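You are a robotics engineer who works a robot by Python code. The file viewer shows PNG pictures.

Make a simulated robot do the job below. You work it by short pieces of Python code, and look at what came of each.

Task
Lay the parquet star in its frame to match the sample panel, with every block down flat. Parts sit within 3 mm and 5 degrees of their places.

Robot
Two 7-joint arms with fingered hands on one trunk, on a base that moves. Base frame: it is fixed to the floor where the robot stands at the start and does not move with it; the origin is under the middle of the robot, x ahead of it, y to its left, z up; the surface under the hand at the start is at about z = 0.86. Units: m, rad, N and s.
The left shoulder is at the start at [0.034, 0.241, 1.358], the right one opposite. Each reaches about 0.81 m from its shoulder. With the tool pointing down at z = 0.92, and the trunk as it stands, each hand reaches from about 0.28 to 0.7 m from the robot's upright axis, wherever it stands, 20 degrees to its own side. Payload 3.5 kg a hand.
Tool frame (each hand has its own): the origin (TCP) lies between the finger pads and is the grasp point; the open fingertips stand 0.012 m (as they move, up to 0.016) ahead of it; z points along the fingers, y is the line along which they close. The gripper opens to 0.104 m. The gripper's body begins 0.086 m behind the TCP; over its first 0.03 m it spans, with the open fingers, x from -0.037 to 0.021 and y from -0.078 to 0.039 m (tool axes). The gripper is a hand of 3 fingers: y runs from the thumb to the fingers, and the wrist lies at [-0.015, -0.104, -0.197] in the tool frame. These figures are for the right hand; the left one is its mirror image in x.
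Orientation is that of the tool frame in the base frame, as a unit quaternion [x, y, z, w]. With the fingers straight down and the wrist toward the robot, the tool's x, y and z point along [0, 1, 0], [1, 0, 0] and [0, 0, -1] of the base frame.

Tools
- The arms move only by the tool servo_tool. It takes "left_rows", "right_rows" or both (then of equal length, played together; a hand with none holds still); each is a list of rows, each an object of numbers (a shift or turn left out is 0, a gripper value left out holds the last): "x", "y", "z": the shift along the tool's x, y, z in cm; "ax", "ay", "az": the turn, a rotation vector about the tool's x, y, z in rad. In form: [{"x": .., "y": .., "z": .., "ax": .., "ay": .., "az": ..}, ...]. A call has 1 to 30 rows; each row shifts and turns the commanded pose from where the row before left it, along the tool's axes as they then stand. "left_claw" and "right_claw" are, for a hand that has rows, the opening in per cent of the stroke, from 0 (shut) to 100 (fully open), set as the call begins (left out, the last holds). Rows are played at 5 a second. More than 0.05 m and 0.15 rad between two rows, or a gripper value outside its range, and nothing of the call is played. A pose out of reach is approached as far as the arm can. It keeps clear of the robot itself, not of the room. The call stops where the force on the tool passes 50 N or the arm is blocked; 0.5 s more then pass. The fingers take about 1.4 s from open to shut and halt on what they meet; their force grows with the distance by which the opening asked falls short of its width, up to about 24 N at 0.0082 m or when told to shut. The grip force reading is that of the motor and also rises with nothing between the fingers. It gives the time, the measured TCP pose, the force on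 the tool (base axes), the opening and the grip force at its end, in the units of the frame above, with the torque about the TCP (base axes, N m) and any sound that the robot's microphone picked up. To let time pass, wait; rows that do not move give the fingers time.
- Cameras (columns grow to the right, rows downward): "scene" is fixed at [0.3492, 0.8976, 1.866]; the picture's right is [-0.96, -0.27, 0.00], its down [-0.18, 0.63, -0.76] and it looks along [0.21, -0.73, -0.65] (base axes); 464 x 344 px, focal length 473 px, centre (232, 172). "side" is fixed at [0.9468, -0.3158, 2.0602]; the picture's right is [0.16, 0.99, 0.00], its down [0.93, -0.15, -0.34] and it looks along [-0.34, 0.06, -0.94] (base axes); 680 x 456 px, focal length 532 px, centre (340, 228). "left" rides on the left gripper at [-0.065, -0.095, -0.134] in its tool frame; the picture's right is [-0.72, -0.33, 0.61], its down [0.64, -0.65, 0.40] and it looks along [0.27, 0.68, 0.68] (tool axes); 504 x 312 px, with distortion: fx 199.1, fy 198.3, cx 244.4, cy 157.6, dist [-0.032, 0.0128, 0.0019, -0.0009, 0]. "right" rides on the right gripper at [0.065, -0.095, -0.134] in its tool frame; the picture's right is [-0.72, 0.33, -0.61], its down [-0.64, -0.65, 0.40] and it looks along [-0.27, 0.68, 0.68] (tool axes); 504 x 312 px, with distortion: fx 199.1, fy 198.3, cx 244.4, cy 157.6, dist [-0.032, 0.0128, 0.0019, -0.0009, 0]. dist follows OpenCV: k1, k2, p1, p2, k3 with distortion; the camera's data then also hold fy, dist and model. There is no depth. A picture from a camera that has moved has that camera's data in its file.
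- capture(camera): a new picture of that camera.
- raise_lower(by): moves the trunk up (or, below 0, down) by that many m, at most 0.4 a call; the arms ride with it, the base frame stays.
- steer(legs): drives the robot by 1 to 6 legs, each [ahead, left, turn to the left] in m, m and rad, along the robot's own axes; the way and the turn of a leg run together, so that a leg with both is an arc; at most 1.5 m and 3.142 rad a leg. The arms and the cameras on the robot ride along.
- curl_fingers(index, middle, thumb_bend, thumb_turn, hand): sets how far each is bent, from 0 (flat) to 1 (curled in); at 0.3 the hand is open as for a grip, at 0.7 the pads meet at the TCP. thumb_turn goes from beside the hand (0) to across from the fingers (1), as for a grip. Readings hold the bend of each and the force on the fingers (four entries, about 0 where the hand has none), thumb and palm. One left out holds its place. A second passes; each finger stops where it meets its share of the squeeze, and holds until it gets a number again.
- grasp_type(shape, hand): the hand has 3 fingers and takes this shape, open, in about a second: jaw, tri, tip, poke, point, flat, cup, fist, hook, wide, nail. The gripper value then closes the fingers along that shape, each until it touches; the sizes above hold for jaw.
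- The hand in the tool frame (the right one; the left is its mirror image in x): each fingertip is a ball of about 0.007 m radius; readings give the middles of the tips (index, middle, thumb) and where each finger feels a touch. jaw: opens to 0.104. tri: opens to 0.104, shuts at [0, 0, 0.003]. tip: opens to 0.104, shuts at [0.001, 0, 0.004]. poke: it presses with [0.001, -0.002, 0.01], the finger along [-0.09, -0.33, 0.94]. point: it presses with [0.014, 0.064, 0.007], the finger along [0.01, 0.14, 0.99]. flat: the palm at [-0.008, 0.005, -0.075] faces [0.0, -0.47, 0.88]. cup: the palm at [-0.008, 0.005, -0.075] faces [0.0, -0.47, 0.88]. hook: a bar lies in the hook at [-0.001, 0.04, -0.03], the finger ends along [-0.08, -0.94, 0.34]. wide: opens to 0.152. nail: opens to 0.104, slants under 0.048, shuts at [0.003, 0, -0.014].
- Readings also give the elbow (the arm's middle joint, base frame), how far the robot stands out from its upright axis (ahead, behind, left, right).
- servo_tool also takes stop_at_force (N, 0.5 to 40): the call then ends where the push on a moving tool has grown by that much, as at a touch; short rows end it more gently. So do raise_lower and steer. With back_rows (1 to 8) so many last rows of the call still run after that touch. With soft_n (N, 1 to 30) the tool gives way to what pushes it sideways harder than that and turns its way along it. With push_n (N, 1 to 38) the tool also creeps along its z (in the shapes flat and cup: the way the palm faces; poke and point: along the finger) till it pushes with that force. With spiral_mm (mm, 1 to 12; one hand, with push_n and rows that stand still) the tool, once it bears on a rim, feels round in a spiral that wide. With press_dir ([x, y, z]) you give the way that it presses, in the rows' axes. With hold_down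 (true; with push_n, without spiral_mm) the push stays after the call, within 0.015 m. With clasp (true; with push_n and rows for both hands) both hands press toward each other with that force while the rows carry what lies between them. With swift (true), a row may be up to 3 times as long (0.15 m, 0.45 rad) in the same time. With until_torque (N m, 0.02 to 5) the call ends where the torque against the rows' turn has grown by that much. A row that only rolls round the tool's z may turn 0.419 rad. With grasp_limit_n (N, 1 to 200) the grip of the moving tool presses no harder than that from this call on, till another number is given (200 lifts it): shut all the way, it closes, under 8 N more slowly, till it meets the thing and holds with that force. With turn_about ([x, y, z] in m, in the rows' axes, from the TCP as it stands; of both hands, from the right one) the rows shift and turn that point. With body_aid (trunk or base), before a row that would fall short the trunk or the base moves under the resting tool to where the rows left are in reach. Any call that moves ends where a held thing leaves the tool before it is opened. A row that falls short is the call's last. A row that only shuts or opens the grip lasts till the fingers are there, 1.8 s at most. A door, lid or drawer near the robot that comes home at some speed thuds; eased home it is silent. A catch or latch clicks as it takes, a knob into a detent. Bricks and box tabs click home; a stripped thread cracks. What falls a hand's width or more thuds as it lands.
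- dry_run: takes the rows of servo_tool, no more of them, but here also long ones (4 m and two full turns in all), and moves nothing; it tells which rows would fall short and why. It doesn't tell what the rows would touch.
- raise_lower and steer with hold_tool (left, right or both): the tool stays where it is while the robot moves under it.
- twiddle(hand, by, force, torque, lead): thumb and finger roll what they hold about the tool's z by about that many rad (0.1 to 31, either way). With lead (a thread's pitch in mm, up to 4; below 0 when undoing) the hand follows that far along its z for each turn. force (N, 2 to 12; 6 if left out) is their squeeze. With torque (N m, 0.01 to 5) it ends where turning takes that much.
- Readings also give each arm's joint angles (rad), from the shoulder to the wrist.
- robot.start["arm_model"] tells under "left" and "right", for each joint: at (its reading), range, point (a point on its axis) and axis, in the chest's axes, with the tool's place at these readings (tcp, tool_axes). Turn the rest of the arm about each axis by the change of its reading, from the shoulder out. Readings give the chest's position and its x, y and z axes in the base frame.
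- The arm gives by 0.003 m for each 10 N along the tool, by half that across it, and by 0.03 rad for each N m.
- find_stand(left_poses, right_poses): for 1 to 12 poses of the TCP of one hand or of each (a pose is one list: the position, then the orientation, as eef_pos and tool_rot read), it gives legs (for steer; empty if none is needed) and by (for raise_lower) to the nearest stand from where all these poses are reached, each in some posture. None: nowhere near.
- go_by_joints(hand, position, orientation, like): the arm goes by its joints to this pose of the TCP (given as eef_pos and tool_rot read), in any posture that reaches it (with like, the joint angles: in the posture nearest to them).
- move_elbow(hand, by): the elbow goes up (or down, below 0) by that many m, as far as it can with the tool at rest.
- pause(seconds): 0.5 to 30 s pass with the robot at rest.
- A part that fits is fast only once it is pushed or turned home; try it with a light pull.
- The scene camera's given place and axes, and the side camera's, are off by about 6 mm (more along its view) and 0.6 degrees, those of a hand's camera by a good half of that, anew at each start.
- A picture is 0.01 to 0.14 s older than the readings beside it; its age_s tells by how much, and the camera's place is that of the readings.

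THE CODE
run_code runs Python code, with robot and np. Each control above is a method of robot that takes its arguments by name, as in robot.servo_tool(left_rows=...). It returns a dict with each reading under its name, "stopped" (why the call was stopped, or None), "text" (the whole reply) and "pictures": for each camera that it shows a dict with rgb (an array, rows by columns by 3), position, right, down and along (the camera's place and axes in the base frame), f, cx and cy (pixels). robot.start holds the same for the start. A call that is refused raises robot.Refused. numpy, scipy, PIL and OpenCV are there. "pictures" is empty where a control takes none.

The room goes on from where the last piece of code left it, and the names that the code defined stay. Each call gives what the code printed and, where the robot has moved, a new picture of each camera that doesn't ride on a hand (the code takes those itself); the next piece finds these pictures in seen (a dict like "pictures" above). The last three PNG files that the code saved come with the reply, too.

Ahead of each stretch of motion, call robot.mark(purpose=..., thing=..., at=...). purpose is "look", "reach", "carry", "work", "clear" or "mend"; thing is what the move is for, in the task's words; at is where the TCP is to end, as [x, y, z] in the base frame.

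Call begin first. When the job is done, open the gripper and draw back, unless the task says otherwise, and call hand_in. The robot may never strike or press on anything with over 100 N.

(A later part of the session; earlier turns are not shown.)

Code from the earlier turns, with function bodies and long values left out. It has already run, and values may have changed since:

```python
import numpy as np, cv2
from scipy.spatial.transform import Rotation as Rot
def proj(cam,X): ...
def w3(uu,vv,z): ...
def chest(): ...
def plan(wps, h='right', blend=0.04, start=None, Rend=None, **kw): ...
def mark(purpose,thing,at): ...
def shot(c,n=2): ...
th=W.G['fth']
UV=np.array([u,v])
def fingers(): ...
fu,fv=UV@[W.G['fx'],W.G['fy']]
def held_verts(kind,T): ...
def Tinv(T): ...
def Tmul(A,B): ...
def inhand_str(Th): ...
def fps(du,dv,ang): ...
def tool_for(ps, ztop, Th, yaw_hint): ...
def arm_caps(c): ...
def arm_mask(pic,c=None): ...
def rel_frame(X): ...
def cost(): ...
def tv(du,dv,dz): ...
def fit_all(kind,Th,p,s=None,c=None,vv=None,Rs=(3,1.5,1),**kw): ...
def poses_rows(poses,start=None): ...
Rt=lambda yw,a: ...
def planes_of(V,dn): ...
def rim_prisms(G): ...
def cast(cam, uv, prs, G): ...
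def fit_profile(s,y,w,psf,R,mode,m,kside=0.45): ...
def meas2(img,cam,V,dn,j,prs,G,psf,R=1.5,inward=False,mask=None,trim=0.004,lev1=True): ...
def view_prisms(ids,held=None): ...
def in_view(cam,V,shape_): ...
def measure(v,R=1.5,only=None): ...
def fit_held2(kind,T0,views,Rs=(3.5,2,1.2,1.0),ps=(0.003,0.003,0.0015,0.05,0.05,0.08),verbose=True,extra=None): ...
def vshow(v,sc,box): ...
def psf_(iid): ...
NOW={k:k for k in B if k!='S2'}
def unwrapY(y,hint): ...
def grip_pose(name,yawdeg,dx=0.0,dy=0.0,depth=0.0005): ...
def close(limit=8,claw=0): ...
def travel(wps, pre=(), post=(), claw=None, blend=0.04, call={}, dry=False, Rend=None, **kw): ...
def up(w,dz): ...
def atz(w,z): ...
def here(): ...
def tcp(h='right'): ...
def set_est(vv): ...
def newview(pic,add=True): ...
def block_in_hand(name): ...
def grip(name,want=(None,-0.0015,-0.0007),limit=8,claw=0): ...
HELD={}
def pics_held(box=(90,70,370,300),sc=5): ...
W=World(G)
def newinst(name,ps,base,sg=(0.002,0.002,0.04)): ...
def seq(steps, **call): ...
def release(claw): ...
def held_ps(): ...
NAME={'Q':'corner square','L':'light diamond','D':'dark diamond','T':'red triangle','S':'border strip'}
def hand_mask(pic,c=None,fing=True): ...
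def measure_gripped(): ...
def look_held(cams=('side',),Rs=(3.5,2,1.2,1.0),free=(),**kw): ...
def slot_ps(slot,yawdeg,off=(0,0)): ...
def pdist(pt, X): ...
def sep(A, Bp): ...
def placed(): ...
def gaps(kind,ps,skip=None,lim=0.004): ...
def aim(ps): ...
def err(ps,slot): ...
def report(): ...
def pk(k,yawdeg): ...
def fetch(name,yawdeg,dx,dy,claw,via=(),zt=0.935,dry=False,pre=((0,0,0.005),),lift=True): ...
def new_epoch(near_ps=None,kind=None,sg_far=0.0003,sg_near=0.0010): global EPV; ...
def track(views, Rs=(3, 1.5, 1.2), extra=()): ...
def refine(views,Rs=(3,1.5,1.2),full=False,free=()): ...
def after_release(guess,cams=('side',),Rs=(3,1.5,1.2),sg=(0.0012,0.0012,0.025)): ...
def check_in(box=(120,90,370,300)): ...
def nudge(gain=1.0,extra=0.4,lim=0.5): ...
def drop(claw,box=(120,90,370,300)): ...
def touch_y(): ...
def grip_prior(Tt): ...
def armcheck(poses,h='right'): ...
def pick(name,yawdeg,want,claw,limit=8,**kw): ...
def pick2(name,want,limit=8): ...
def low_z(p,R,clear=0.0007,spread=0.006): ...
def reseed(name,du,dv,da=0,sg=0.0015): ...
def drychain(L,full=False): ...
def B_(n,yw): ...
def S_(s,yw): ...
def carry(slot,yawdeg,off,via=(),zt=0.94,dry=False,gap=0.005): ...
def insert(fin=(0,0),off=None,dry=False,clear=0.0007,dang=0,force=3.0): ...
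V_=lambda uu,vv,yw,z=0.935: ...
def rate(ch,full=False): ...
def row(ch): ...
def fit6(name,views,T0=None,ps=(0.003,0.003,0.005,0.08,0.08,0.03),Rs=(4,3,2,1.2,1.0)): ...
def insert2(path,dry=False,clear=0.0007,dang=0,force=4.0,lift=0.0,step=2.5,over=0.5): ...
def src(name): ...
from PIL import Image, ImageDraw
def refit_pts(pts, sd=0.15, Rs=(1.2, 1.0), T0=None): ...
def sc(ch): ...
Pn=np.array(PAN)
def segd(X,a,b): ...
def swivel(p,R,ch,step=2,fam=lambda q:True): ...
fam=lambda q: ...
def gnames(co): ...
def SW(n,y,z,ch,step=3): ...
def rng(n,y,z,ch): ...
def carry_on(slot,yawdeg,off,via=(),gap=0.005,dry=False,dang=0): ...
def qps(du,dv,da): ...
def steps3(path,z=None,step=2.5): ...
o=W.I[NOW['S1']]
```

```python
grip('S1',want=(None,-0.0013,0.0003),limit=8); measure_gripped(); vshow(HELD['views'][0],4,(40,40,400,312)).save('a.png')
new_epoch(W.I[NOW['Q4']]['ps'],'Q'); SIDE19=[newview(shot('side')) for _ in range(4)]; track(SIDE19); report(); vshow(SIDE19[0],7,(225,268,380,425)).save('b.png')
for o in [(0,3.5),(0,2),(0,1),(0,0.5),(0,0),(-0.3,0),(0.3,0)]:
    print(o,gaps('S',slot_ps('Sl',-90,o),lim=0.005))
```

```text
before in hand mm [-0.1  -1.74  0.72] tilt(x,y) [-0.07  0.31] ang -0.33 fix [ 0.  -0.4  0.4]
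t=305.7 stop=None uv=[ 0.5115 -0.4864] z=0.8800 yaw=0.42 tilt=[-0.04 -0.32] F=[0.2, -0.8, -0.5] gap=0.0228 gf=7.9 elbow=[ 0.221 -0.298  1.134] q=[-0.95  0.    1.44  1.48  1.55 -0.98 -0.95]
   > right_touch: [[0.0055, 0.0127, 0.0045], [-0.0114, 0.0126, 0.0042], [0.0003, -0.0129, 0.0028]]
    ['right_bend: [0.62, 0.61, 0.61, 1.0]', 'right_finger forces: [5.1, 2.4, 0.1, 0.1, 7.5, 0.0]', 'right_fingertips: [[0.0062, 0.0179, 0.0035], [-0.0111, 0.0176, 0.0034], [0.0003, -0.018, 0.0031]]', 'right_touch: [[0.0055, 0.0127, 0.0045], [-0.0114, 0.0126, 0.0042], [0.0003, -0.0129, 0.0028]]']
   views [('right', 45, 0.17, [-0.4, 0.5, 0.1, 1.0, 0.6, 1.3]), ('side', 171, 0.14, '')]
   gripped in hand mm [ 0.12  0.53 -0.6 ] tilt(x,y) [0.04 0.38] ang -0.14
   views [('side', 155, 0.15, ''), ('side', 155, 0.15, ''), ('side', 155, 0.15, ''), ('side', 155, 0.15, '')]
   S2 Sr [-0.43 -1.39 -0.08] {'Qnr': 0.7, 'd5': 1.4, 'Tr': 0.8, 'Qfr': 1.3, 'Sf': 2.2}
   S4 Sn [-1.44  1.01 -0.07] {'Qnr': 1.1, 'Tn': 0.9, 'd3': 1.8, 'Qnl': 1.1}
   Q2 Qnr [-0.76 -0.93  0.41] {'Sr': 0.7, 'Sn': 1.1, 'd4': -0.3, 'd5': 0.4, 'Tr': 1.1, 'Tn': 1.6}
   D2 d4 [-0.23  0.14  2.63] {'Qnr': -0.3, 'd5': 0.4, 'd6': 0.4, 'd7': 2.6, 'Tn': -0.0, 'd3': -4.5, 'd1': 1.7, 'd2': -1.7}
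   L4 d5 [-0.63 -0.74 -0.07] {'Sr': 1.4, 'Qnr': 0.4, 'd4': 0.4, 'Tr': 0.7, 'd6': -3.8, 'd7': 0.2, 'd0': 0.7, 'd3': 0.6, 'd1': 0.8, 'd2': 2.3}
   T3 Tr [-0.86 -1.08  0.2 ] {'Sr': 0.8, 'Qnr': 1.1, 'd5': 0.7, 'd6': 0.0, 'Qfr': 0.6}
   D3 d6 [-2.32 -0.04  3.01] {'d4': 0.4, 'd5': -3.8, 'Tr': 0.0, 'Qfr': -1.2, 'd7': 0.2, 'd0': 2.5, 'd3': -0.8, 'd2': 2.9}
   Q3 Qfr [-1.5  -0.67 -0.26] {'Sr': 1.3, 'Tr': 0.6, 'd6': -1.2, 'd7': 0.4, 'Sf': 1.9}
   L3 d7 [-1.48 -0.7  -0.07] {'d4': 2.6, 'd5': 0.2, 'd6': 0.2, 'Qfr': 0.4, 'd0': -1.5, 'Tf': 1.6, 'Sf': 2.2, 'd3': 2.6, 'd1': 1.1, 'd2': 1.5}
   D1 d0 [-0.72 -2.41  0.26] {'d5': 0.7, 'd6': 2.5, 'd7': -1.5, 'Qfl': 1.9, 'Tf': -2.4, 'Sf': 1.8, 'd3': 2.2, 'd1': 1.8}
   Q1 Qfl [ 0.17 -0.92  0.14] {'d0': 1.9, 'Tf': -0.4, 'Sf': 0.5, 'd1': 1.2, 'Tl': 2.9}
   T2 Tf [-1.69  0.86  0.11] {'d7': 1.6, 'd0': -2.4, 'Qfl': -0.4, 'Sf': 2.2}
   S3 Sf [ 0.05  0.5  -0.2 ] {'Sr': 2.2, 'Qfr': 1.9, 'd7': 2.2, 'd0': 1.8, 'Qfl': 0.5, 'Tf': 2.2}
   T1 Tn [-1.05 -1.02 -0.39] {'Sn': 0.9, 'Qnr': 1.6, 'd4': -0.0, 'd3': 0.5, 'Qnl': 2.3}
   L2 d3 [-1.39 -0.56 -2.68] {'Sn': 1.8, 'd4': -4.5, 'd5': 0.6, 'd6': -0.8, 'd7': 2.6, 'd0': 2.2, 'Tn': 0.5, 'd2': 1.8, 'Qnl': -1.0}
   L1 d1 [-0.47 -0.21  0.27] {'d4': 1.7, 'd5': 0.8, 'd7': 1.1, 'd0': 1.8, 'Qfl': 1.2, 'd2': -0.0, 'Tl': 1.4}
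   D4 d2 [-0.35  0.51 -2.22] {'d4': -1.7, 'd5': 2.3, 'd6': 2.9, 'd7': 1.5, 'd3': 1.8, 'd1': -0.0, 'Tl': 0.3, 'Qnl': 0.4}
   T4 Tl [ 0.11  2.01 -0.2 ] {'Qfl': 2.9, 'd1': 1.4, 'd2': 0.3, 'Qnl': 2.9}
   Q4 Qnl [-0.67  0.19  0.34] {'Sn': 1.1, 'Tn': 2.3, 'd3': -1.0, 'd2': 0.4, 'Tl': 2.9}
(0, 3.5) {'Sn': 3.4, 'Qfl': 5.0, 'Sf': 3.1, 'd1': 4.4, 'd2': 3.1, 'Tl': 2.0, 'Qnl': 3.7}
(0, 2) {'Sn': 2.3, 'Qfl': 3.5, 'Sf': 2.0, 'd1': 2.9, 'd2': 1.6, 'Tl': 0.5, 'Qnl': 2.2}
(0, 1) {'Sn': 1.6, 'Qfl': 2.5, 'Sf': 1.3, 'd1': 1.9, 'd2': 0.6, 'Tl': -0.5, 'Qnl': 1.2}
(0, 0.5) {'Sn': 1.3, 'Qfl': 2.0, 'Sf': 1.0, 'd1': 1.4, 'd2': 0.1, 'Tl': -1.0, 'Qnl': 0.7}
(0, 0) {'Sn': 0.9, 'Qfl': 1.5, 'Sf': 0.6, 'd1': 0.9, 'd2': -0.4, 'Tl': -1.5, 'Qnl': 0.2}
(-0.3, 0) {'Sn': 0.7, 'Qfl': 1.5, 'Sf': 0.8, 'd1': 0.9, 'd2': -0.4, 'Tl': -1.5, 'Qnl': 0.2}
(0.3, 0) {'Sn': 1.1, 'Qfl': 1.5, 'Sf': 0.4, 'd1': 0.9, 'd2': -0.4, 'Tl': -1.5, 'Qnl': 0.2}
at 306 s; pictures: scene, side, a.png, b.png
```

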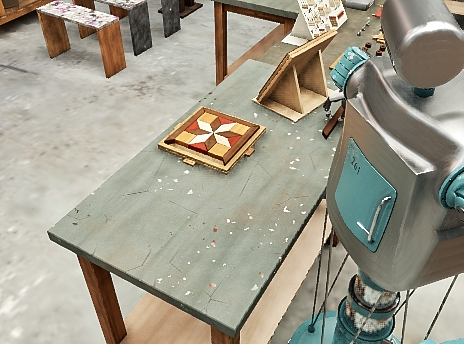

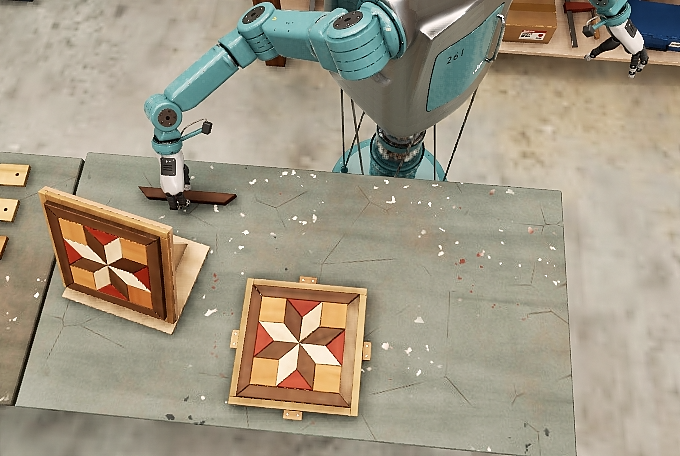

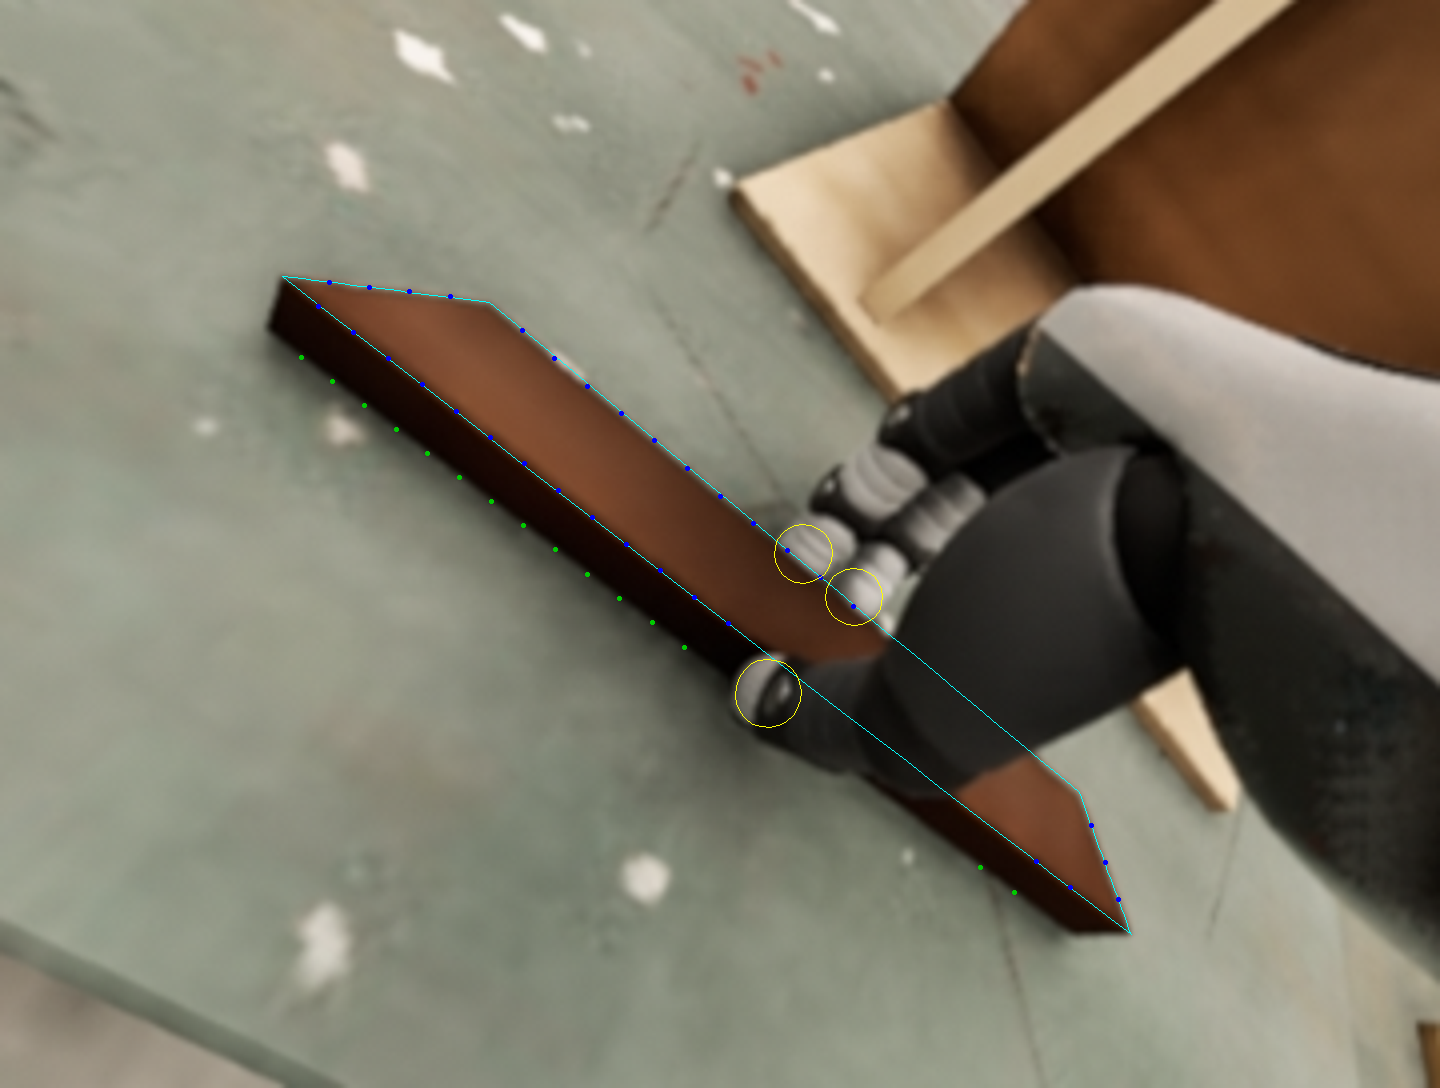

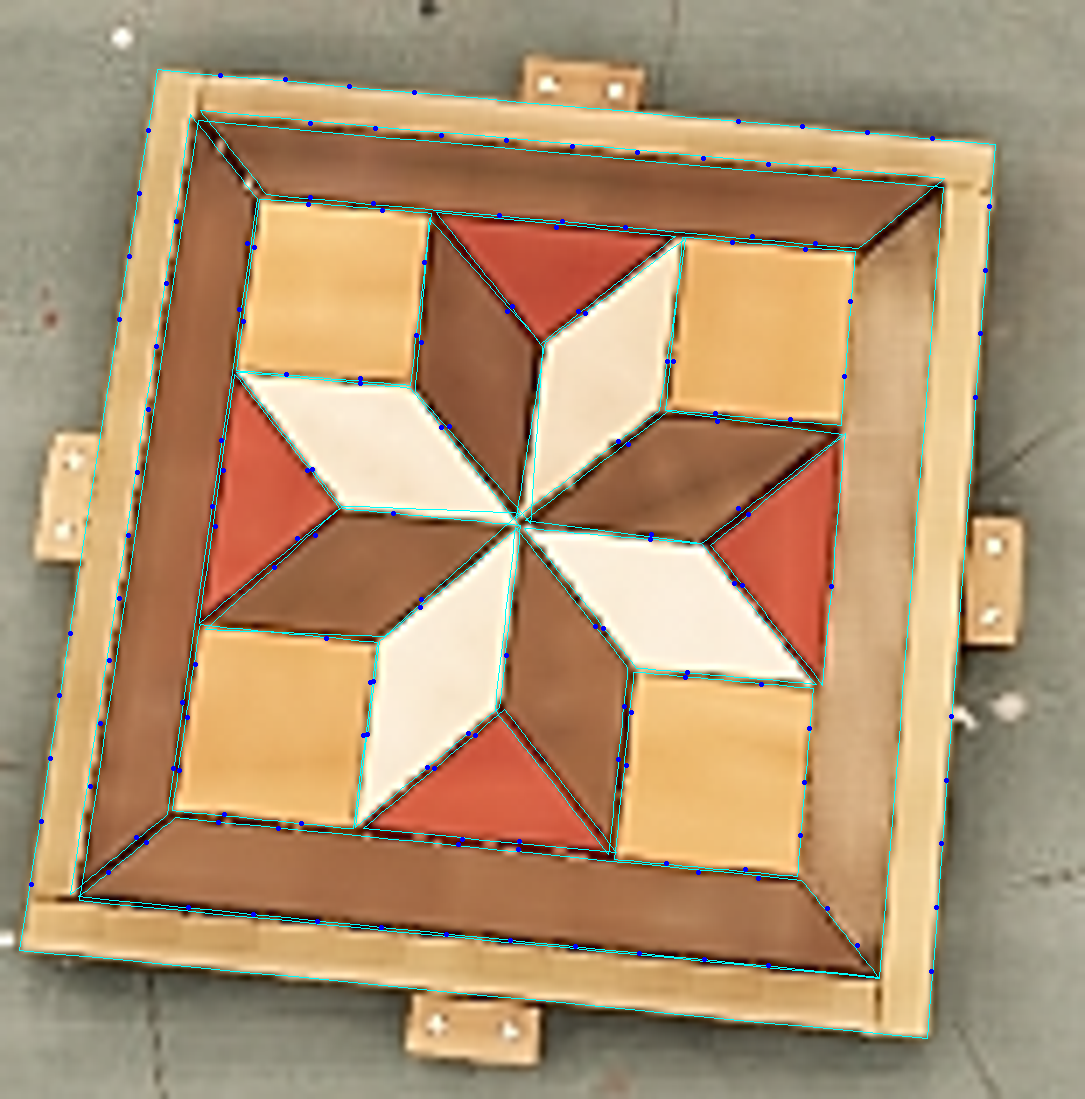

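```python
via=[V_(0.515,-0.37,-4,0.93),V_(0.62,-0.21,-35,0.93)]
ps=slot_ps('Sl',-90,(0,5)); hov=tool_for(ps,W.G['zf']+2*W.G['h']+0.005,HELD['Th'],th+np.radians(-90)); print(UV@hov[:2],hov[2],np.degrees(hov[3]-th))
p0,R0=tcp(); _,PS_,S__=plan([atz(here(),0.93)]+via+[atz(hov,0.93),hov],'right',0.03,start=(p0+[0,0,0.004],R0))
dm=[]
for p_,R_ in PS_:
    V_s,dn_=held_verts('S',Tmul((p_,R_),HELD['Th'])); dm.append(min(segd(Pn,V_s[j]+dn_*l,V_s[(j+1)%4]+dn_*l) for j in range(4) for l in (0,1)))
print(np.round(dm,3))
carry('Sl',-90,(0,5),via=via,zt=0.93,dry=True)
```

```text
[ 0.8424 -0.0538] 0.9142339061665001 -89.86282358648724
[0.069 0.082 0.093 0.102 0.105 0.101 0.102 0.116 0.139 0.162 0.189 0.221 0.257 0.295 0.335 0.358 0.36 ]
NOT MOVED: 19 every row is in reach elbow min z 0.993 panel 0.063 ik err 0.0083 elbow end [0.55 0.01 1.07]
at 306 s; pictures: scene, side
```

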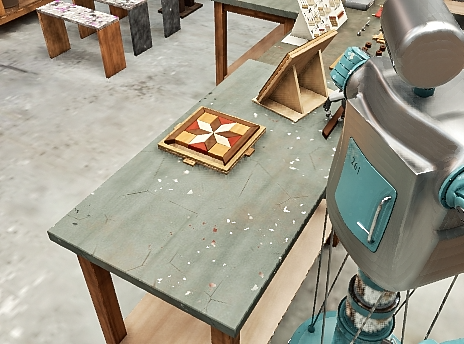

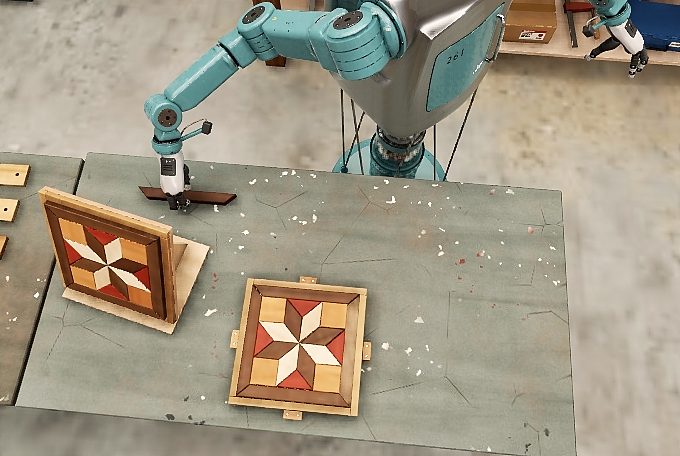

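```python
via=[V_(0.525,-0.37,-4,0.935),V_(0.64,-0.22,-35,0.94)]
r=carry('Sl',-90,(0,5),via=via,zt=0.935)
if r is not None:
    look_held(); pics_held((40,40,400,312),4); g=held_ps(); print(err(g,'Sl'),gaps('S',g,lim=0.008))
```

```text
t=309.9 stop=None uv=[ 0.8445 -0.0545] z=0.9148 yaw=-90.06 tilt=[0.04 0.34] F=[0.3, 0.9, 0.1] gap=0.0228 gf=7.9 elbow=[ 0.559 -0.01   1.072] q=[ 0.68  0.22  0.56  1.19 -0.83 -1.89  1.58]
   > right_touch: [[0.0067, 0.0127, 0.0041], [-0.0107, 0.0123, 0.0028], [0.0007, -0.0127, 0.0028]]
   rows 19 miss mm [ 1.83 -1.16  0.57] yaw deg -0.2
    ['right_bend: [0.62, 0.63, 0.62, 1.0]', 'right_finger forces: [4.8, 2.5, 0.0, 0.1, 7.4, 0.1]', 'right_fingertips: [[0.0062, 0.0179, 0.0035], [-0.0121, 0.0169, 0.0031], [0.0009, -0.0184, 0.0037]]', 'right_touch: [[0.0067, 0.0127, 0.0041], [-0.0107, 0.0123, 0.0028], [0.0007, -0.0127, 0.0028]]']
   views [('right', 85, 0.14, [-0.5, 0.4, 0.5, -2.4, -3.7, -1.6])]
   held n [34] mad 0.31 sd [0.43 0.26 0.28] [0.26 0.33 0.21]
   hand only  in hand mm [ 1.12  0.19 -0.35] tilt(x,y) [0.28 1.7 ] ang -2.42
   held n [34, 8] mad 0.32 sd [0.34 0.17 0.21] [0.26 0.22 0.13]
   all        in hand mm [ 0.96  0.21 -0.3 ] tilt(x,y) [0.24 1.69] ang -2.40
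   bottom corners (frame mm) [[-93.0, 106.4], [97.6, 98.5], [124.1, 122.9], [-117.4, 132.8]] over floor [22.6 20.7 21.2 23.7]
[ 2.92  6.27 -2.37] {'Qfl': 3.9, 'Sf': -0.7, 'd1': 5.7, 'd2': 7.6, 'Tl': 3.6}
at 310 s; pictures: scene, side, a.png, b.png
```

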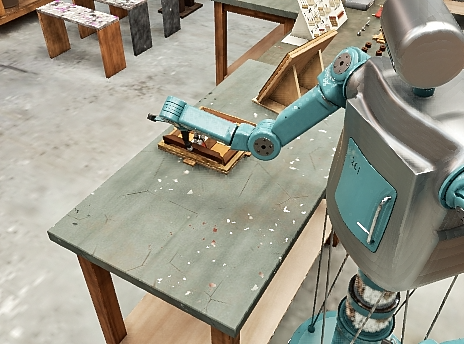

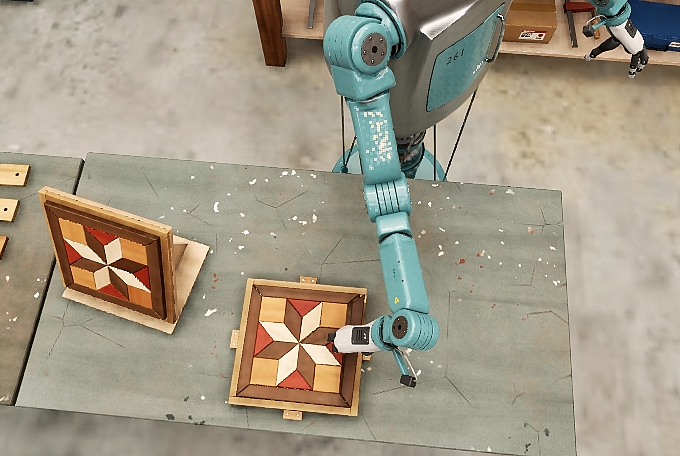

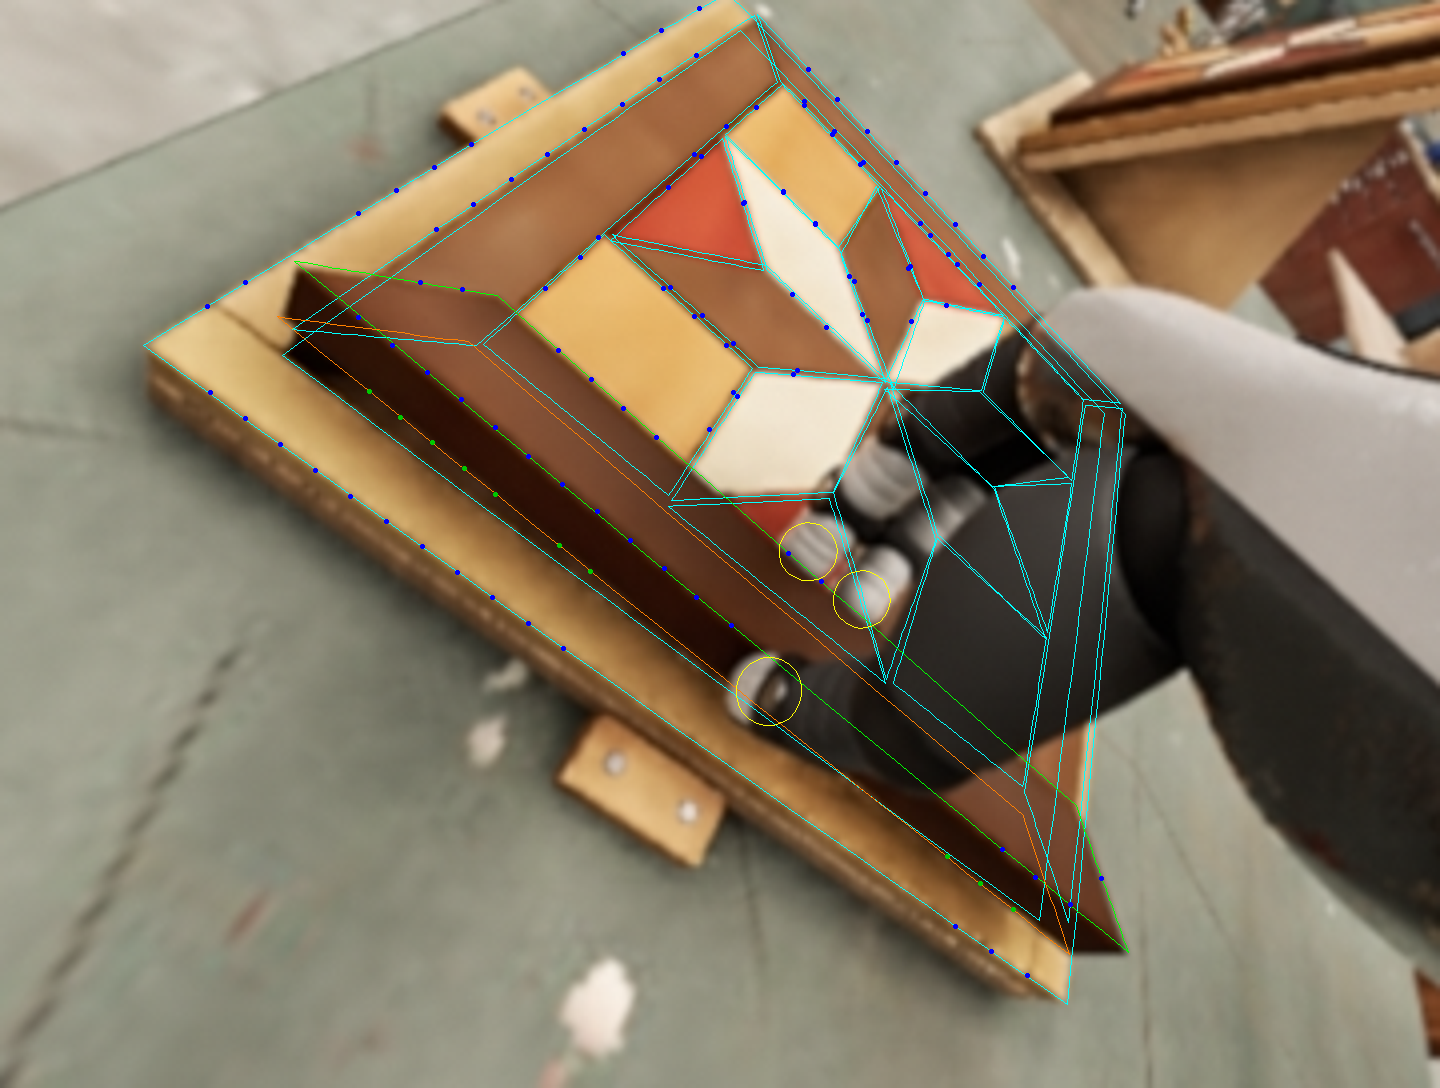

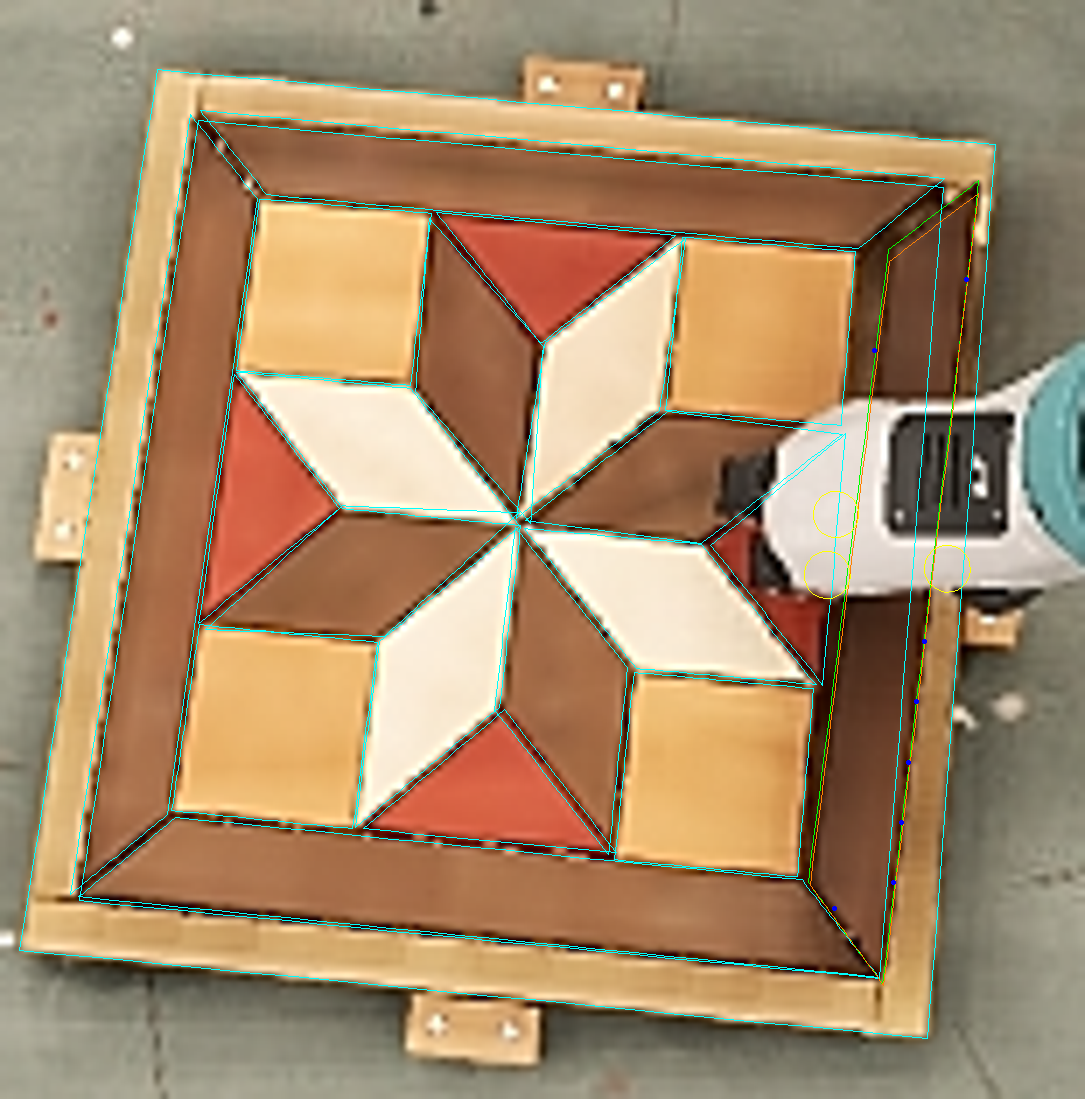

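```python
mark('carry',NAME['S'],w3(fu,fv+0.1086,0.905))
psA=slot_ps('Sl',-90,(-0.2,4.5)); p,R=tcp(); pA,R1,dy=aim(psA); pB,_,_=aim(slot_ps('Sl',-90,(0,-0.5)))
zl=max(low_z(pA,R1,0.001),low_z(pB,R1,0.001)); dz=(zl-p[2])*1000; d=UV@(pA-p)[:2]*1000
ms=np.clip(0.35*HELD['miss']+0.25*(UV@(p-HELD['hov'][:3])[:2]*1000),-1,1); print(d,ms,dy,dz)
d=d+0.6*ms
seq([(d[0]/2,d[1]/2,-0.5,dy/2),(d[0]/2,d[1]/2,-1.0,dy/2),(0,0,(dz+1.5)/2),(0,0,(dz+1.5)/2)],stop_at_force=3); fingers()
look_held(); pics_held((40,40,400,312),4); g=held_ps(); print(err(g,'Sl'),gaps('S',g,lim=0.008))
```

```text
[-3.0907 -1.8966] [ 1.     -0.0676] 2.3662680244836114 -8.717937010896515
t=311.2 stop=None uv=[ 0.8405 -0.0556] z=0.9047 yaw=-87.76 tilt=[0.04 0.34] F=[0.0, 1.1, -0.3] gap=0.0217 gf=7.8 elbow=[ 0.553 -0.015  1.064] q=[ 0.64  0.22  0.56  1.21 -0.81 -1.86  1.56]
   > right_touch: [[0.0069, 0.013, 0.0043], [-0.0117, 0.0131, 0.0031], [0.0003, -0.0138, 0.0031]]
    ['right_bend: [0.62, 0.62, 0.62, 1.0]', 'right_finger forces: [4.2, 2.5, 0.0, 0.0, 6.7, 0.0]', 'right_fingertips: [[0.0062, 0.0179, 0.0035], [-0.0103, 0.0177, 0.0033], [0.0001, -0.0182, 0.0022]]', 'right_touch: [[0.0069, 0.013, 0.0043], [-0.0117, 0.0131, 0.0031], [0.0003, -0.0138, 0.0031]]']
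   views [('right', 97, 0.15, [-0.5, -0.5, 0.1, -1.1, -3.9, -0.9])]
   held n [41] mad 0.49 sd [0.54 0.26 0.39] [0.23 0.47 0.3 ]
   hand only  in hand mm [ 1.65 -0.11 -0.18] tilt(x,y) [ 0.64 -0.27] ang -2.12
   held n [40, 9] mad 0.68 sd [0.42 0.22 0.32] [0.22 0.32 0.2 ]
   all        in hand mm [ 0.97 -0.25 -0.36] tilt(x,y) [ 0.19 -0.29] ang -1.84
   bottom corners (frame mm) [[-95.7, 99.0], [95.0, 100.6], [120.3, 126.3], [-121.4, 124.2]] over floor [13.7 12.3 12.  13.9]
[-0.36  3.94  0.5 ] {'Sn': 2.6, 'Qfl': 5.8, 'Sf': 4.1, 'd1': 5.2, 'd2': 3.3, 'Tl': 1.7, 'Qnl': 3.7}
at 311 s; pictures: scene, side, a.png, b.png
```

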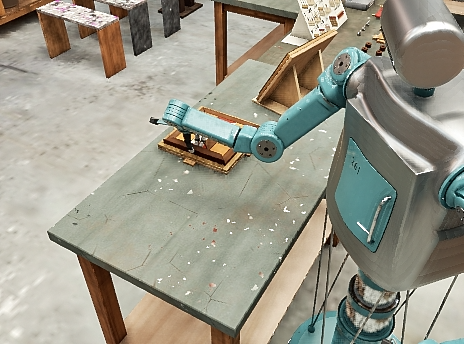

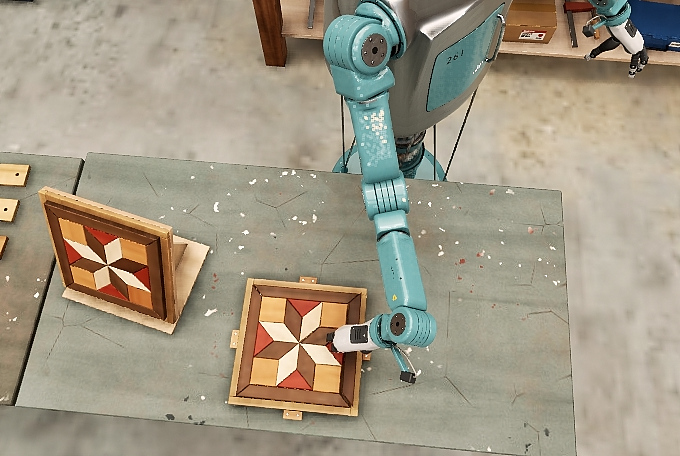

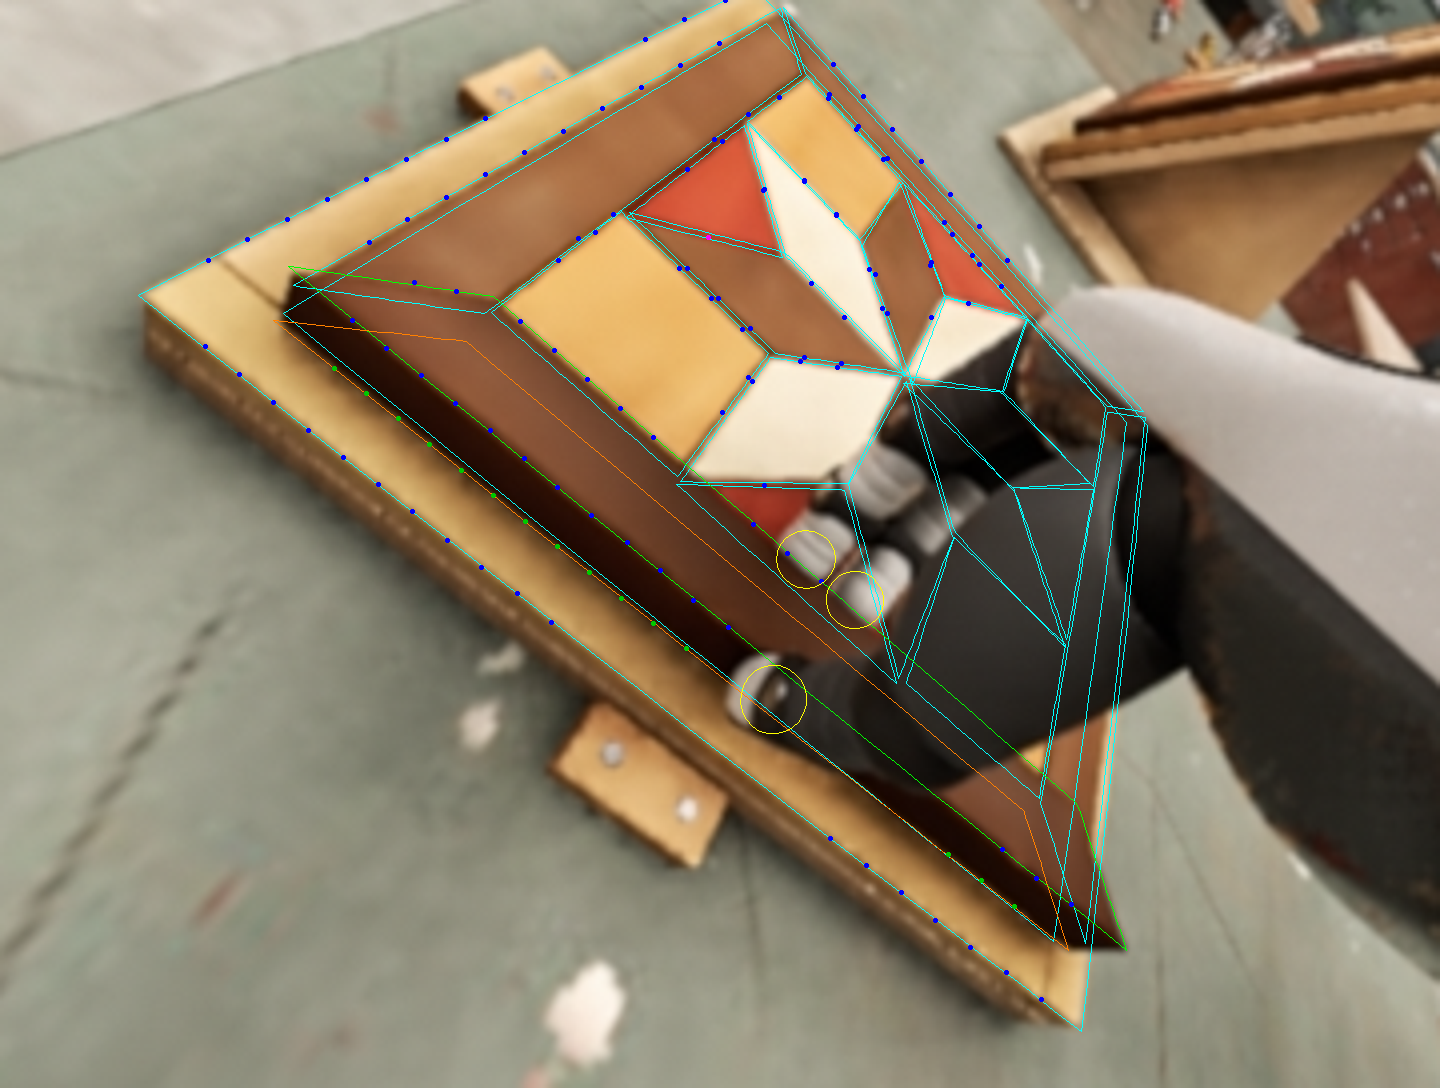

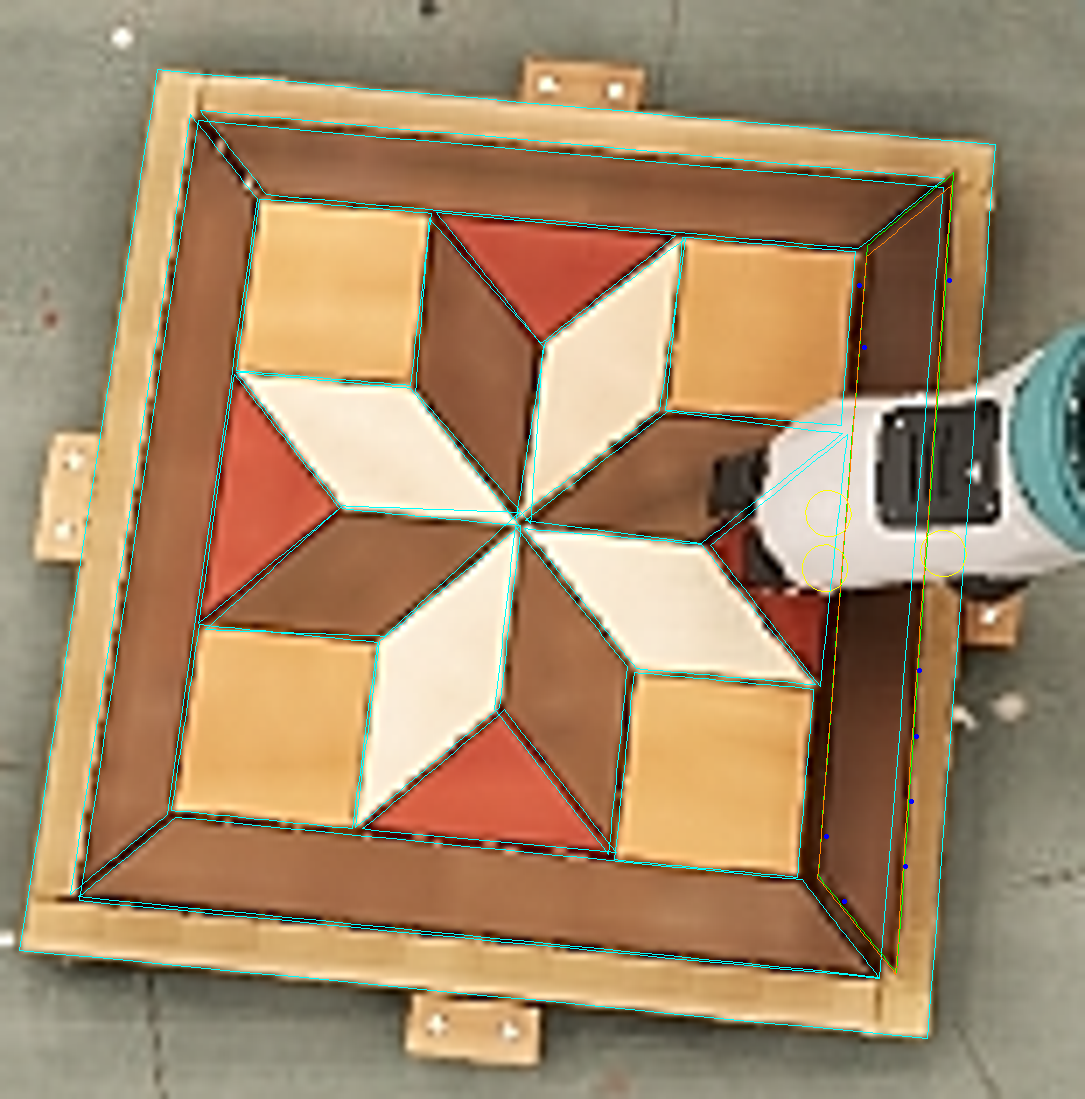

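```python
hv=HELD['views'][0]
def raw(vw,bx,s_):
    return Image.fromarray(np.asarray(vw['pic']['rgb']).astype(np.uint8)).crop(bx).resize(((bx[2]-bx[0])*s_,(bx[3]-bx[1])*s_),Image.BICUBIC)
def gam(I_,g_=0.6): return Image.fromarray((255*(np.asarray(I_)/255.)**g_).astype(np.uint8))
b1=(95,92,175,142); b2=(275,232,335,292)
A1=gam(raw(hv,b1,12)); A2=gam(vshow(hv,12,b1).convert('RGB')); Z=Image.new('RGB',(960,1200)); Z.paste(A1,(0,0)); Z.paste(A2,(0,600)); Z.save('a.png')
A1=gam(raw(hv,b2,12)); A2=gam(vshow(hv,12,b2).convert('RGB')); Z=Image.new('RGB',(1440,720)); Z.paste(A1,(0,0)); Z.paste(A2,(720,0)); Z.save('b.png')
V_s,dn_=held_verts('S',HELD['T']); cm=W.cam(hv); print(proj(cm,V_s).round(2),proj(cm,V_s+dn_).round(2))
```

```text
[[309.23 240.89]
 [163.4  114.22]
 [112.03 106.57]
 [321.73 277.58]] [[296.03 242.81]
 [156.67 125.39]
 [108.43 120.06]
 [307.17 277.5 ]]
at 311 s; pictures: a.png, b.png
```

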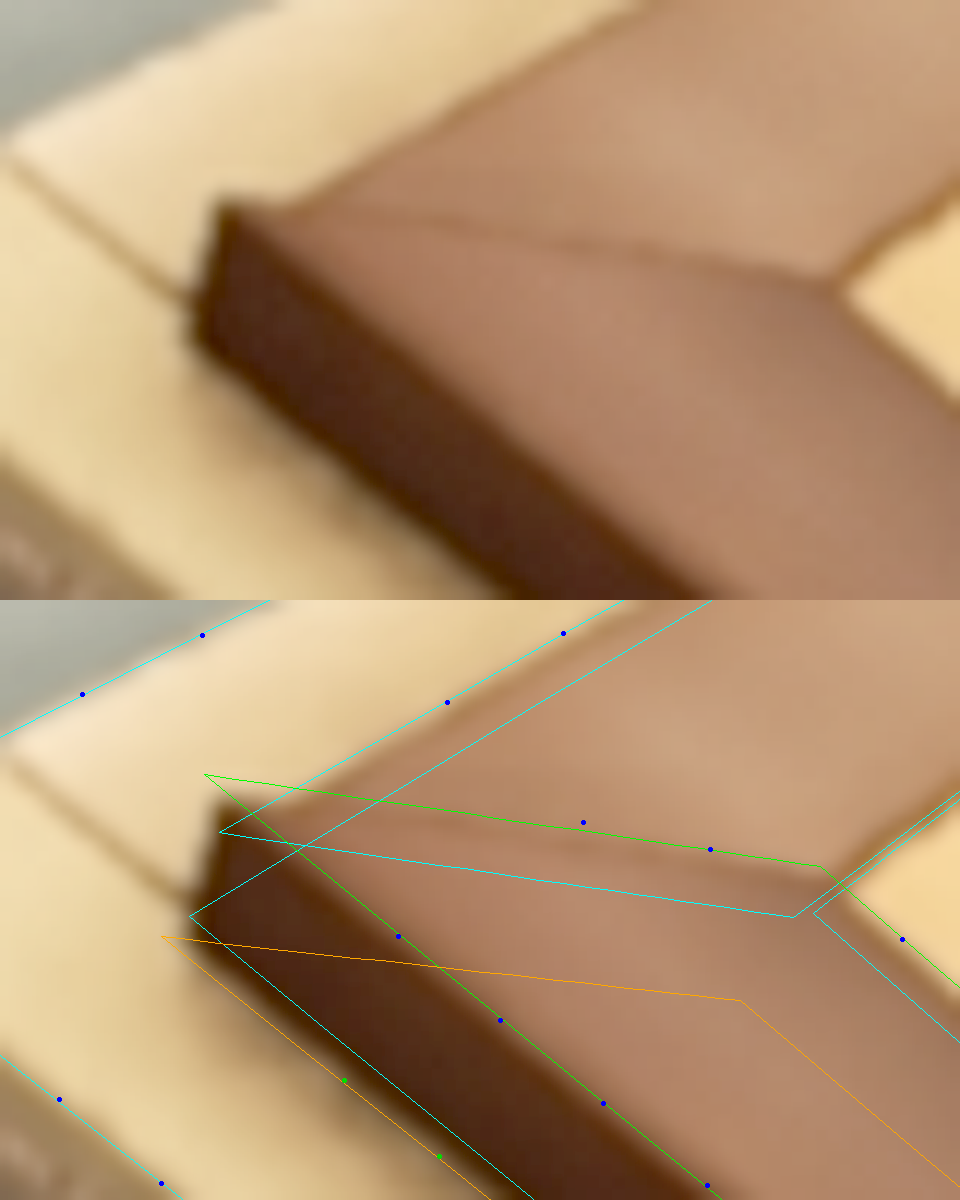

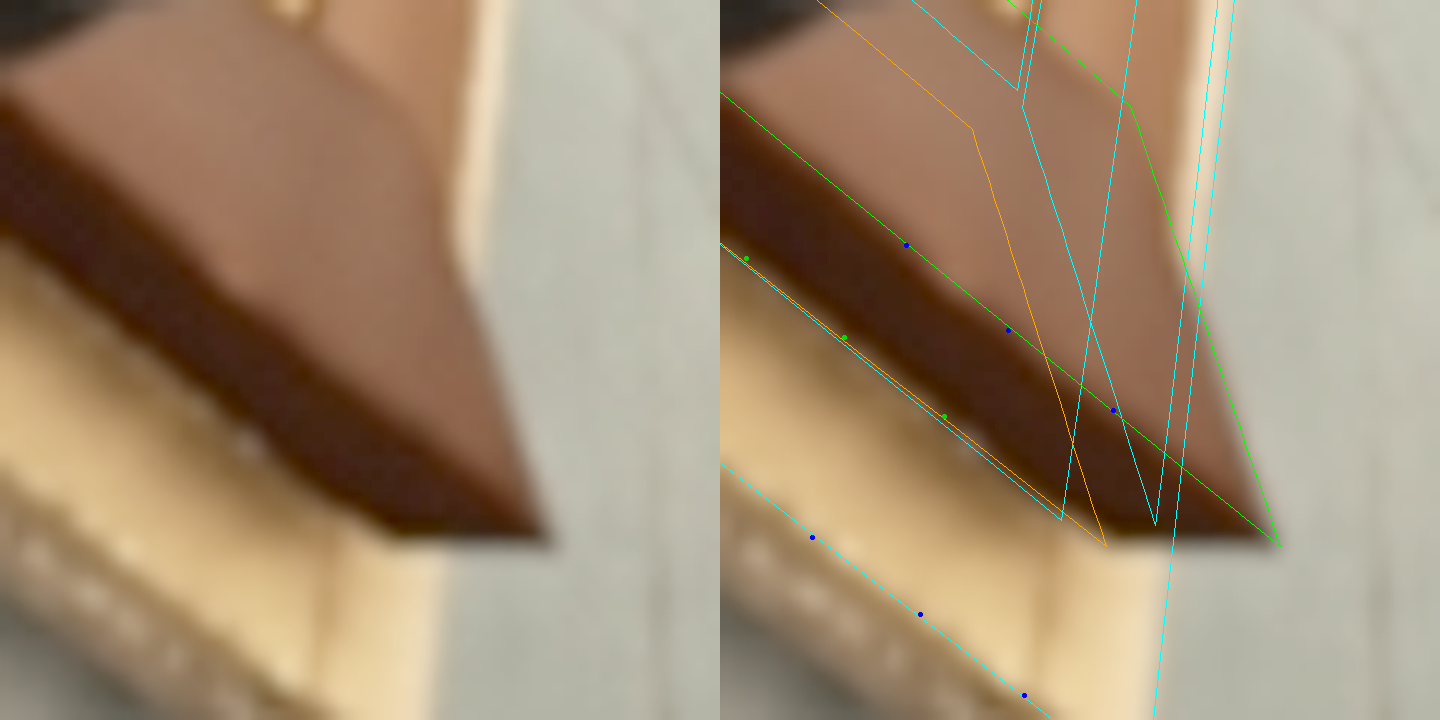

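```python
def refit2(pts,sd=0.3,Rs=(1.0,0.8),use=(0,1)):
    vs_=[HELD['views'][j] for j in use]; vv=vs_[0]; cam_=W.cam(vv); kind=HELD['kind']; gp=grip_prior(tcp())
    def ex(T):
        V_,d_=held_verts(kind,T); X=np.array([V_[i]+l*d_ for i,l,_,_ in pts]); return np.r_[gp(T),((proj(cam_,X)-np.array([q[2:] for q in pts]))/sd).ravel()]
    from scipy.optimize import least_squares
    T0=HELD['T']; mk=lambda x:(T0[0]+x[:3],Rot.from_rotvec(x[3:]).as_matrix()@T0[1])
    T1=mk(least_squares(lambda x:np.r_[ex(mk(x)),x/np.array([.003,.003,.0015,.05,.05,.08])],np.zeros(6),x_scale=1e-3).x)
    print('   points only',inhand_str(Tmul(Tinv(tcp()),T1)))
    m1=vv['mask']; vv['mask']=hand_mask(vv['pic'],fing=False)
    T=fit_held2(kind,T1,vs_,Rs=Rs,extra=ex); vv['mask']=m1
    HELD['Th']=Tmul(Tinv(tcp()),T); HELD['T']=T; print('   refit',inhand_str(HELD['Th']),'pt res',(ex(T)[3:]*sd).round(1))
    V_,d_=held_verts(kind,T); print('   bottom corners',rel_frame(V_+d_).round(1).tolist(),'over floor',((V_[:,2]+d_[2]-W.G['zf'])*1000).round(1))
refit2([(2,0,112.9,107.9),(2,1,110.0,120.4),(3,0,321.5,277.6),(3,1,307.7,277.1),(1,0,164.3,115.6)])
g=held_ps(); print(err(g,'Sl'),gaps('S',g,lim=0.008)); pics_held((40,40,400,312),4)
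```

```text
points only in hand mm [-0.07 -0.11 -0.16] tilt(x,y) [ 0.09 -1.13] ang -1.69
   held n [40, 6] mad 0.58 sd [0.2  0.15 0.2 ] [0.2  0.17 0.1 ]
   refit in hand mm [-0.04 -0.01  0.09] tilt(x,y) [ 0.09 -0.45] ang -1.76 pt res [ 0.2  0.4 -0.2 -0.3  0.6  0.3  0.  -0.4  0.4  0.1 -0.5]
   bottom corners [[-96.6, 98.5], [94.1, 100.4], [119.3, 126.1], [-122.3, 123.7]] over floor [13.2 12.  11.8 13.2]
[-1.35  3.64  0.57] {'Sn': 1.6, 'Qfl': 5.5, 'Sf': 4.6, 'd1': 5.0, 'd2': 2.9, 'Tl': 1.3, 'Qnl': 3.3}
at 311 s; pictures: a.png, b.png
```

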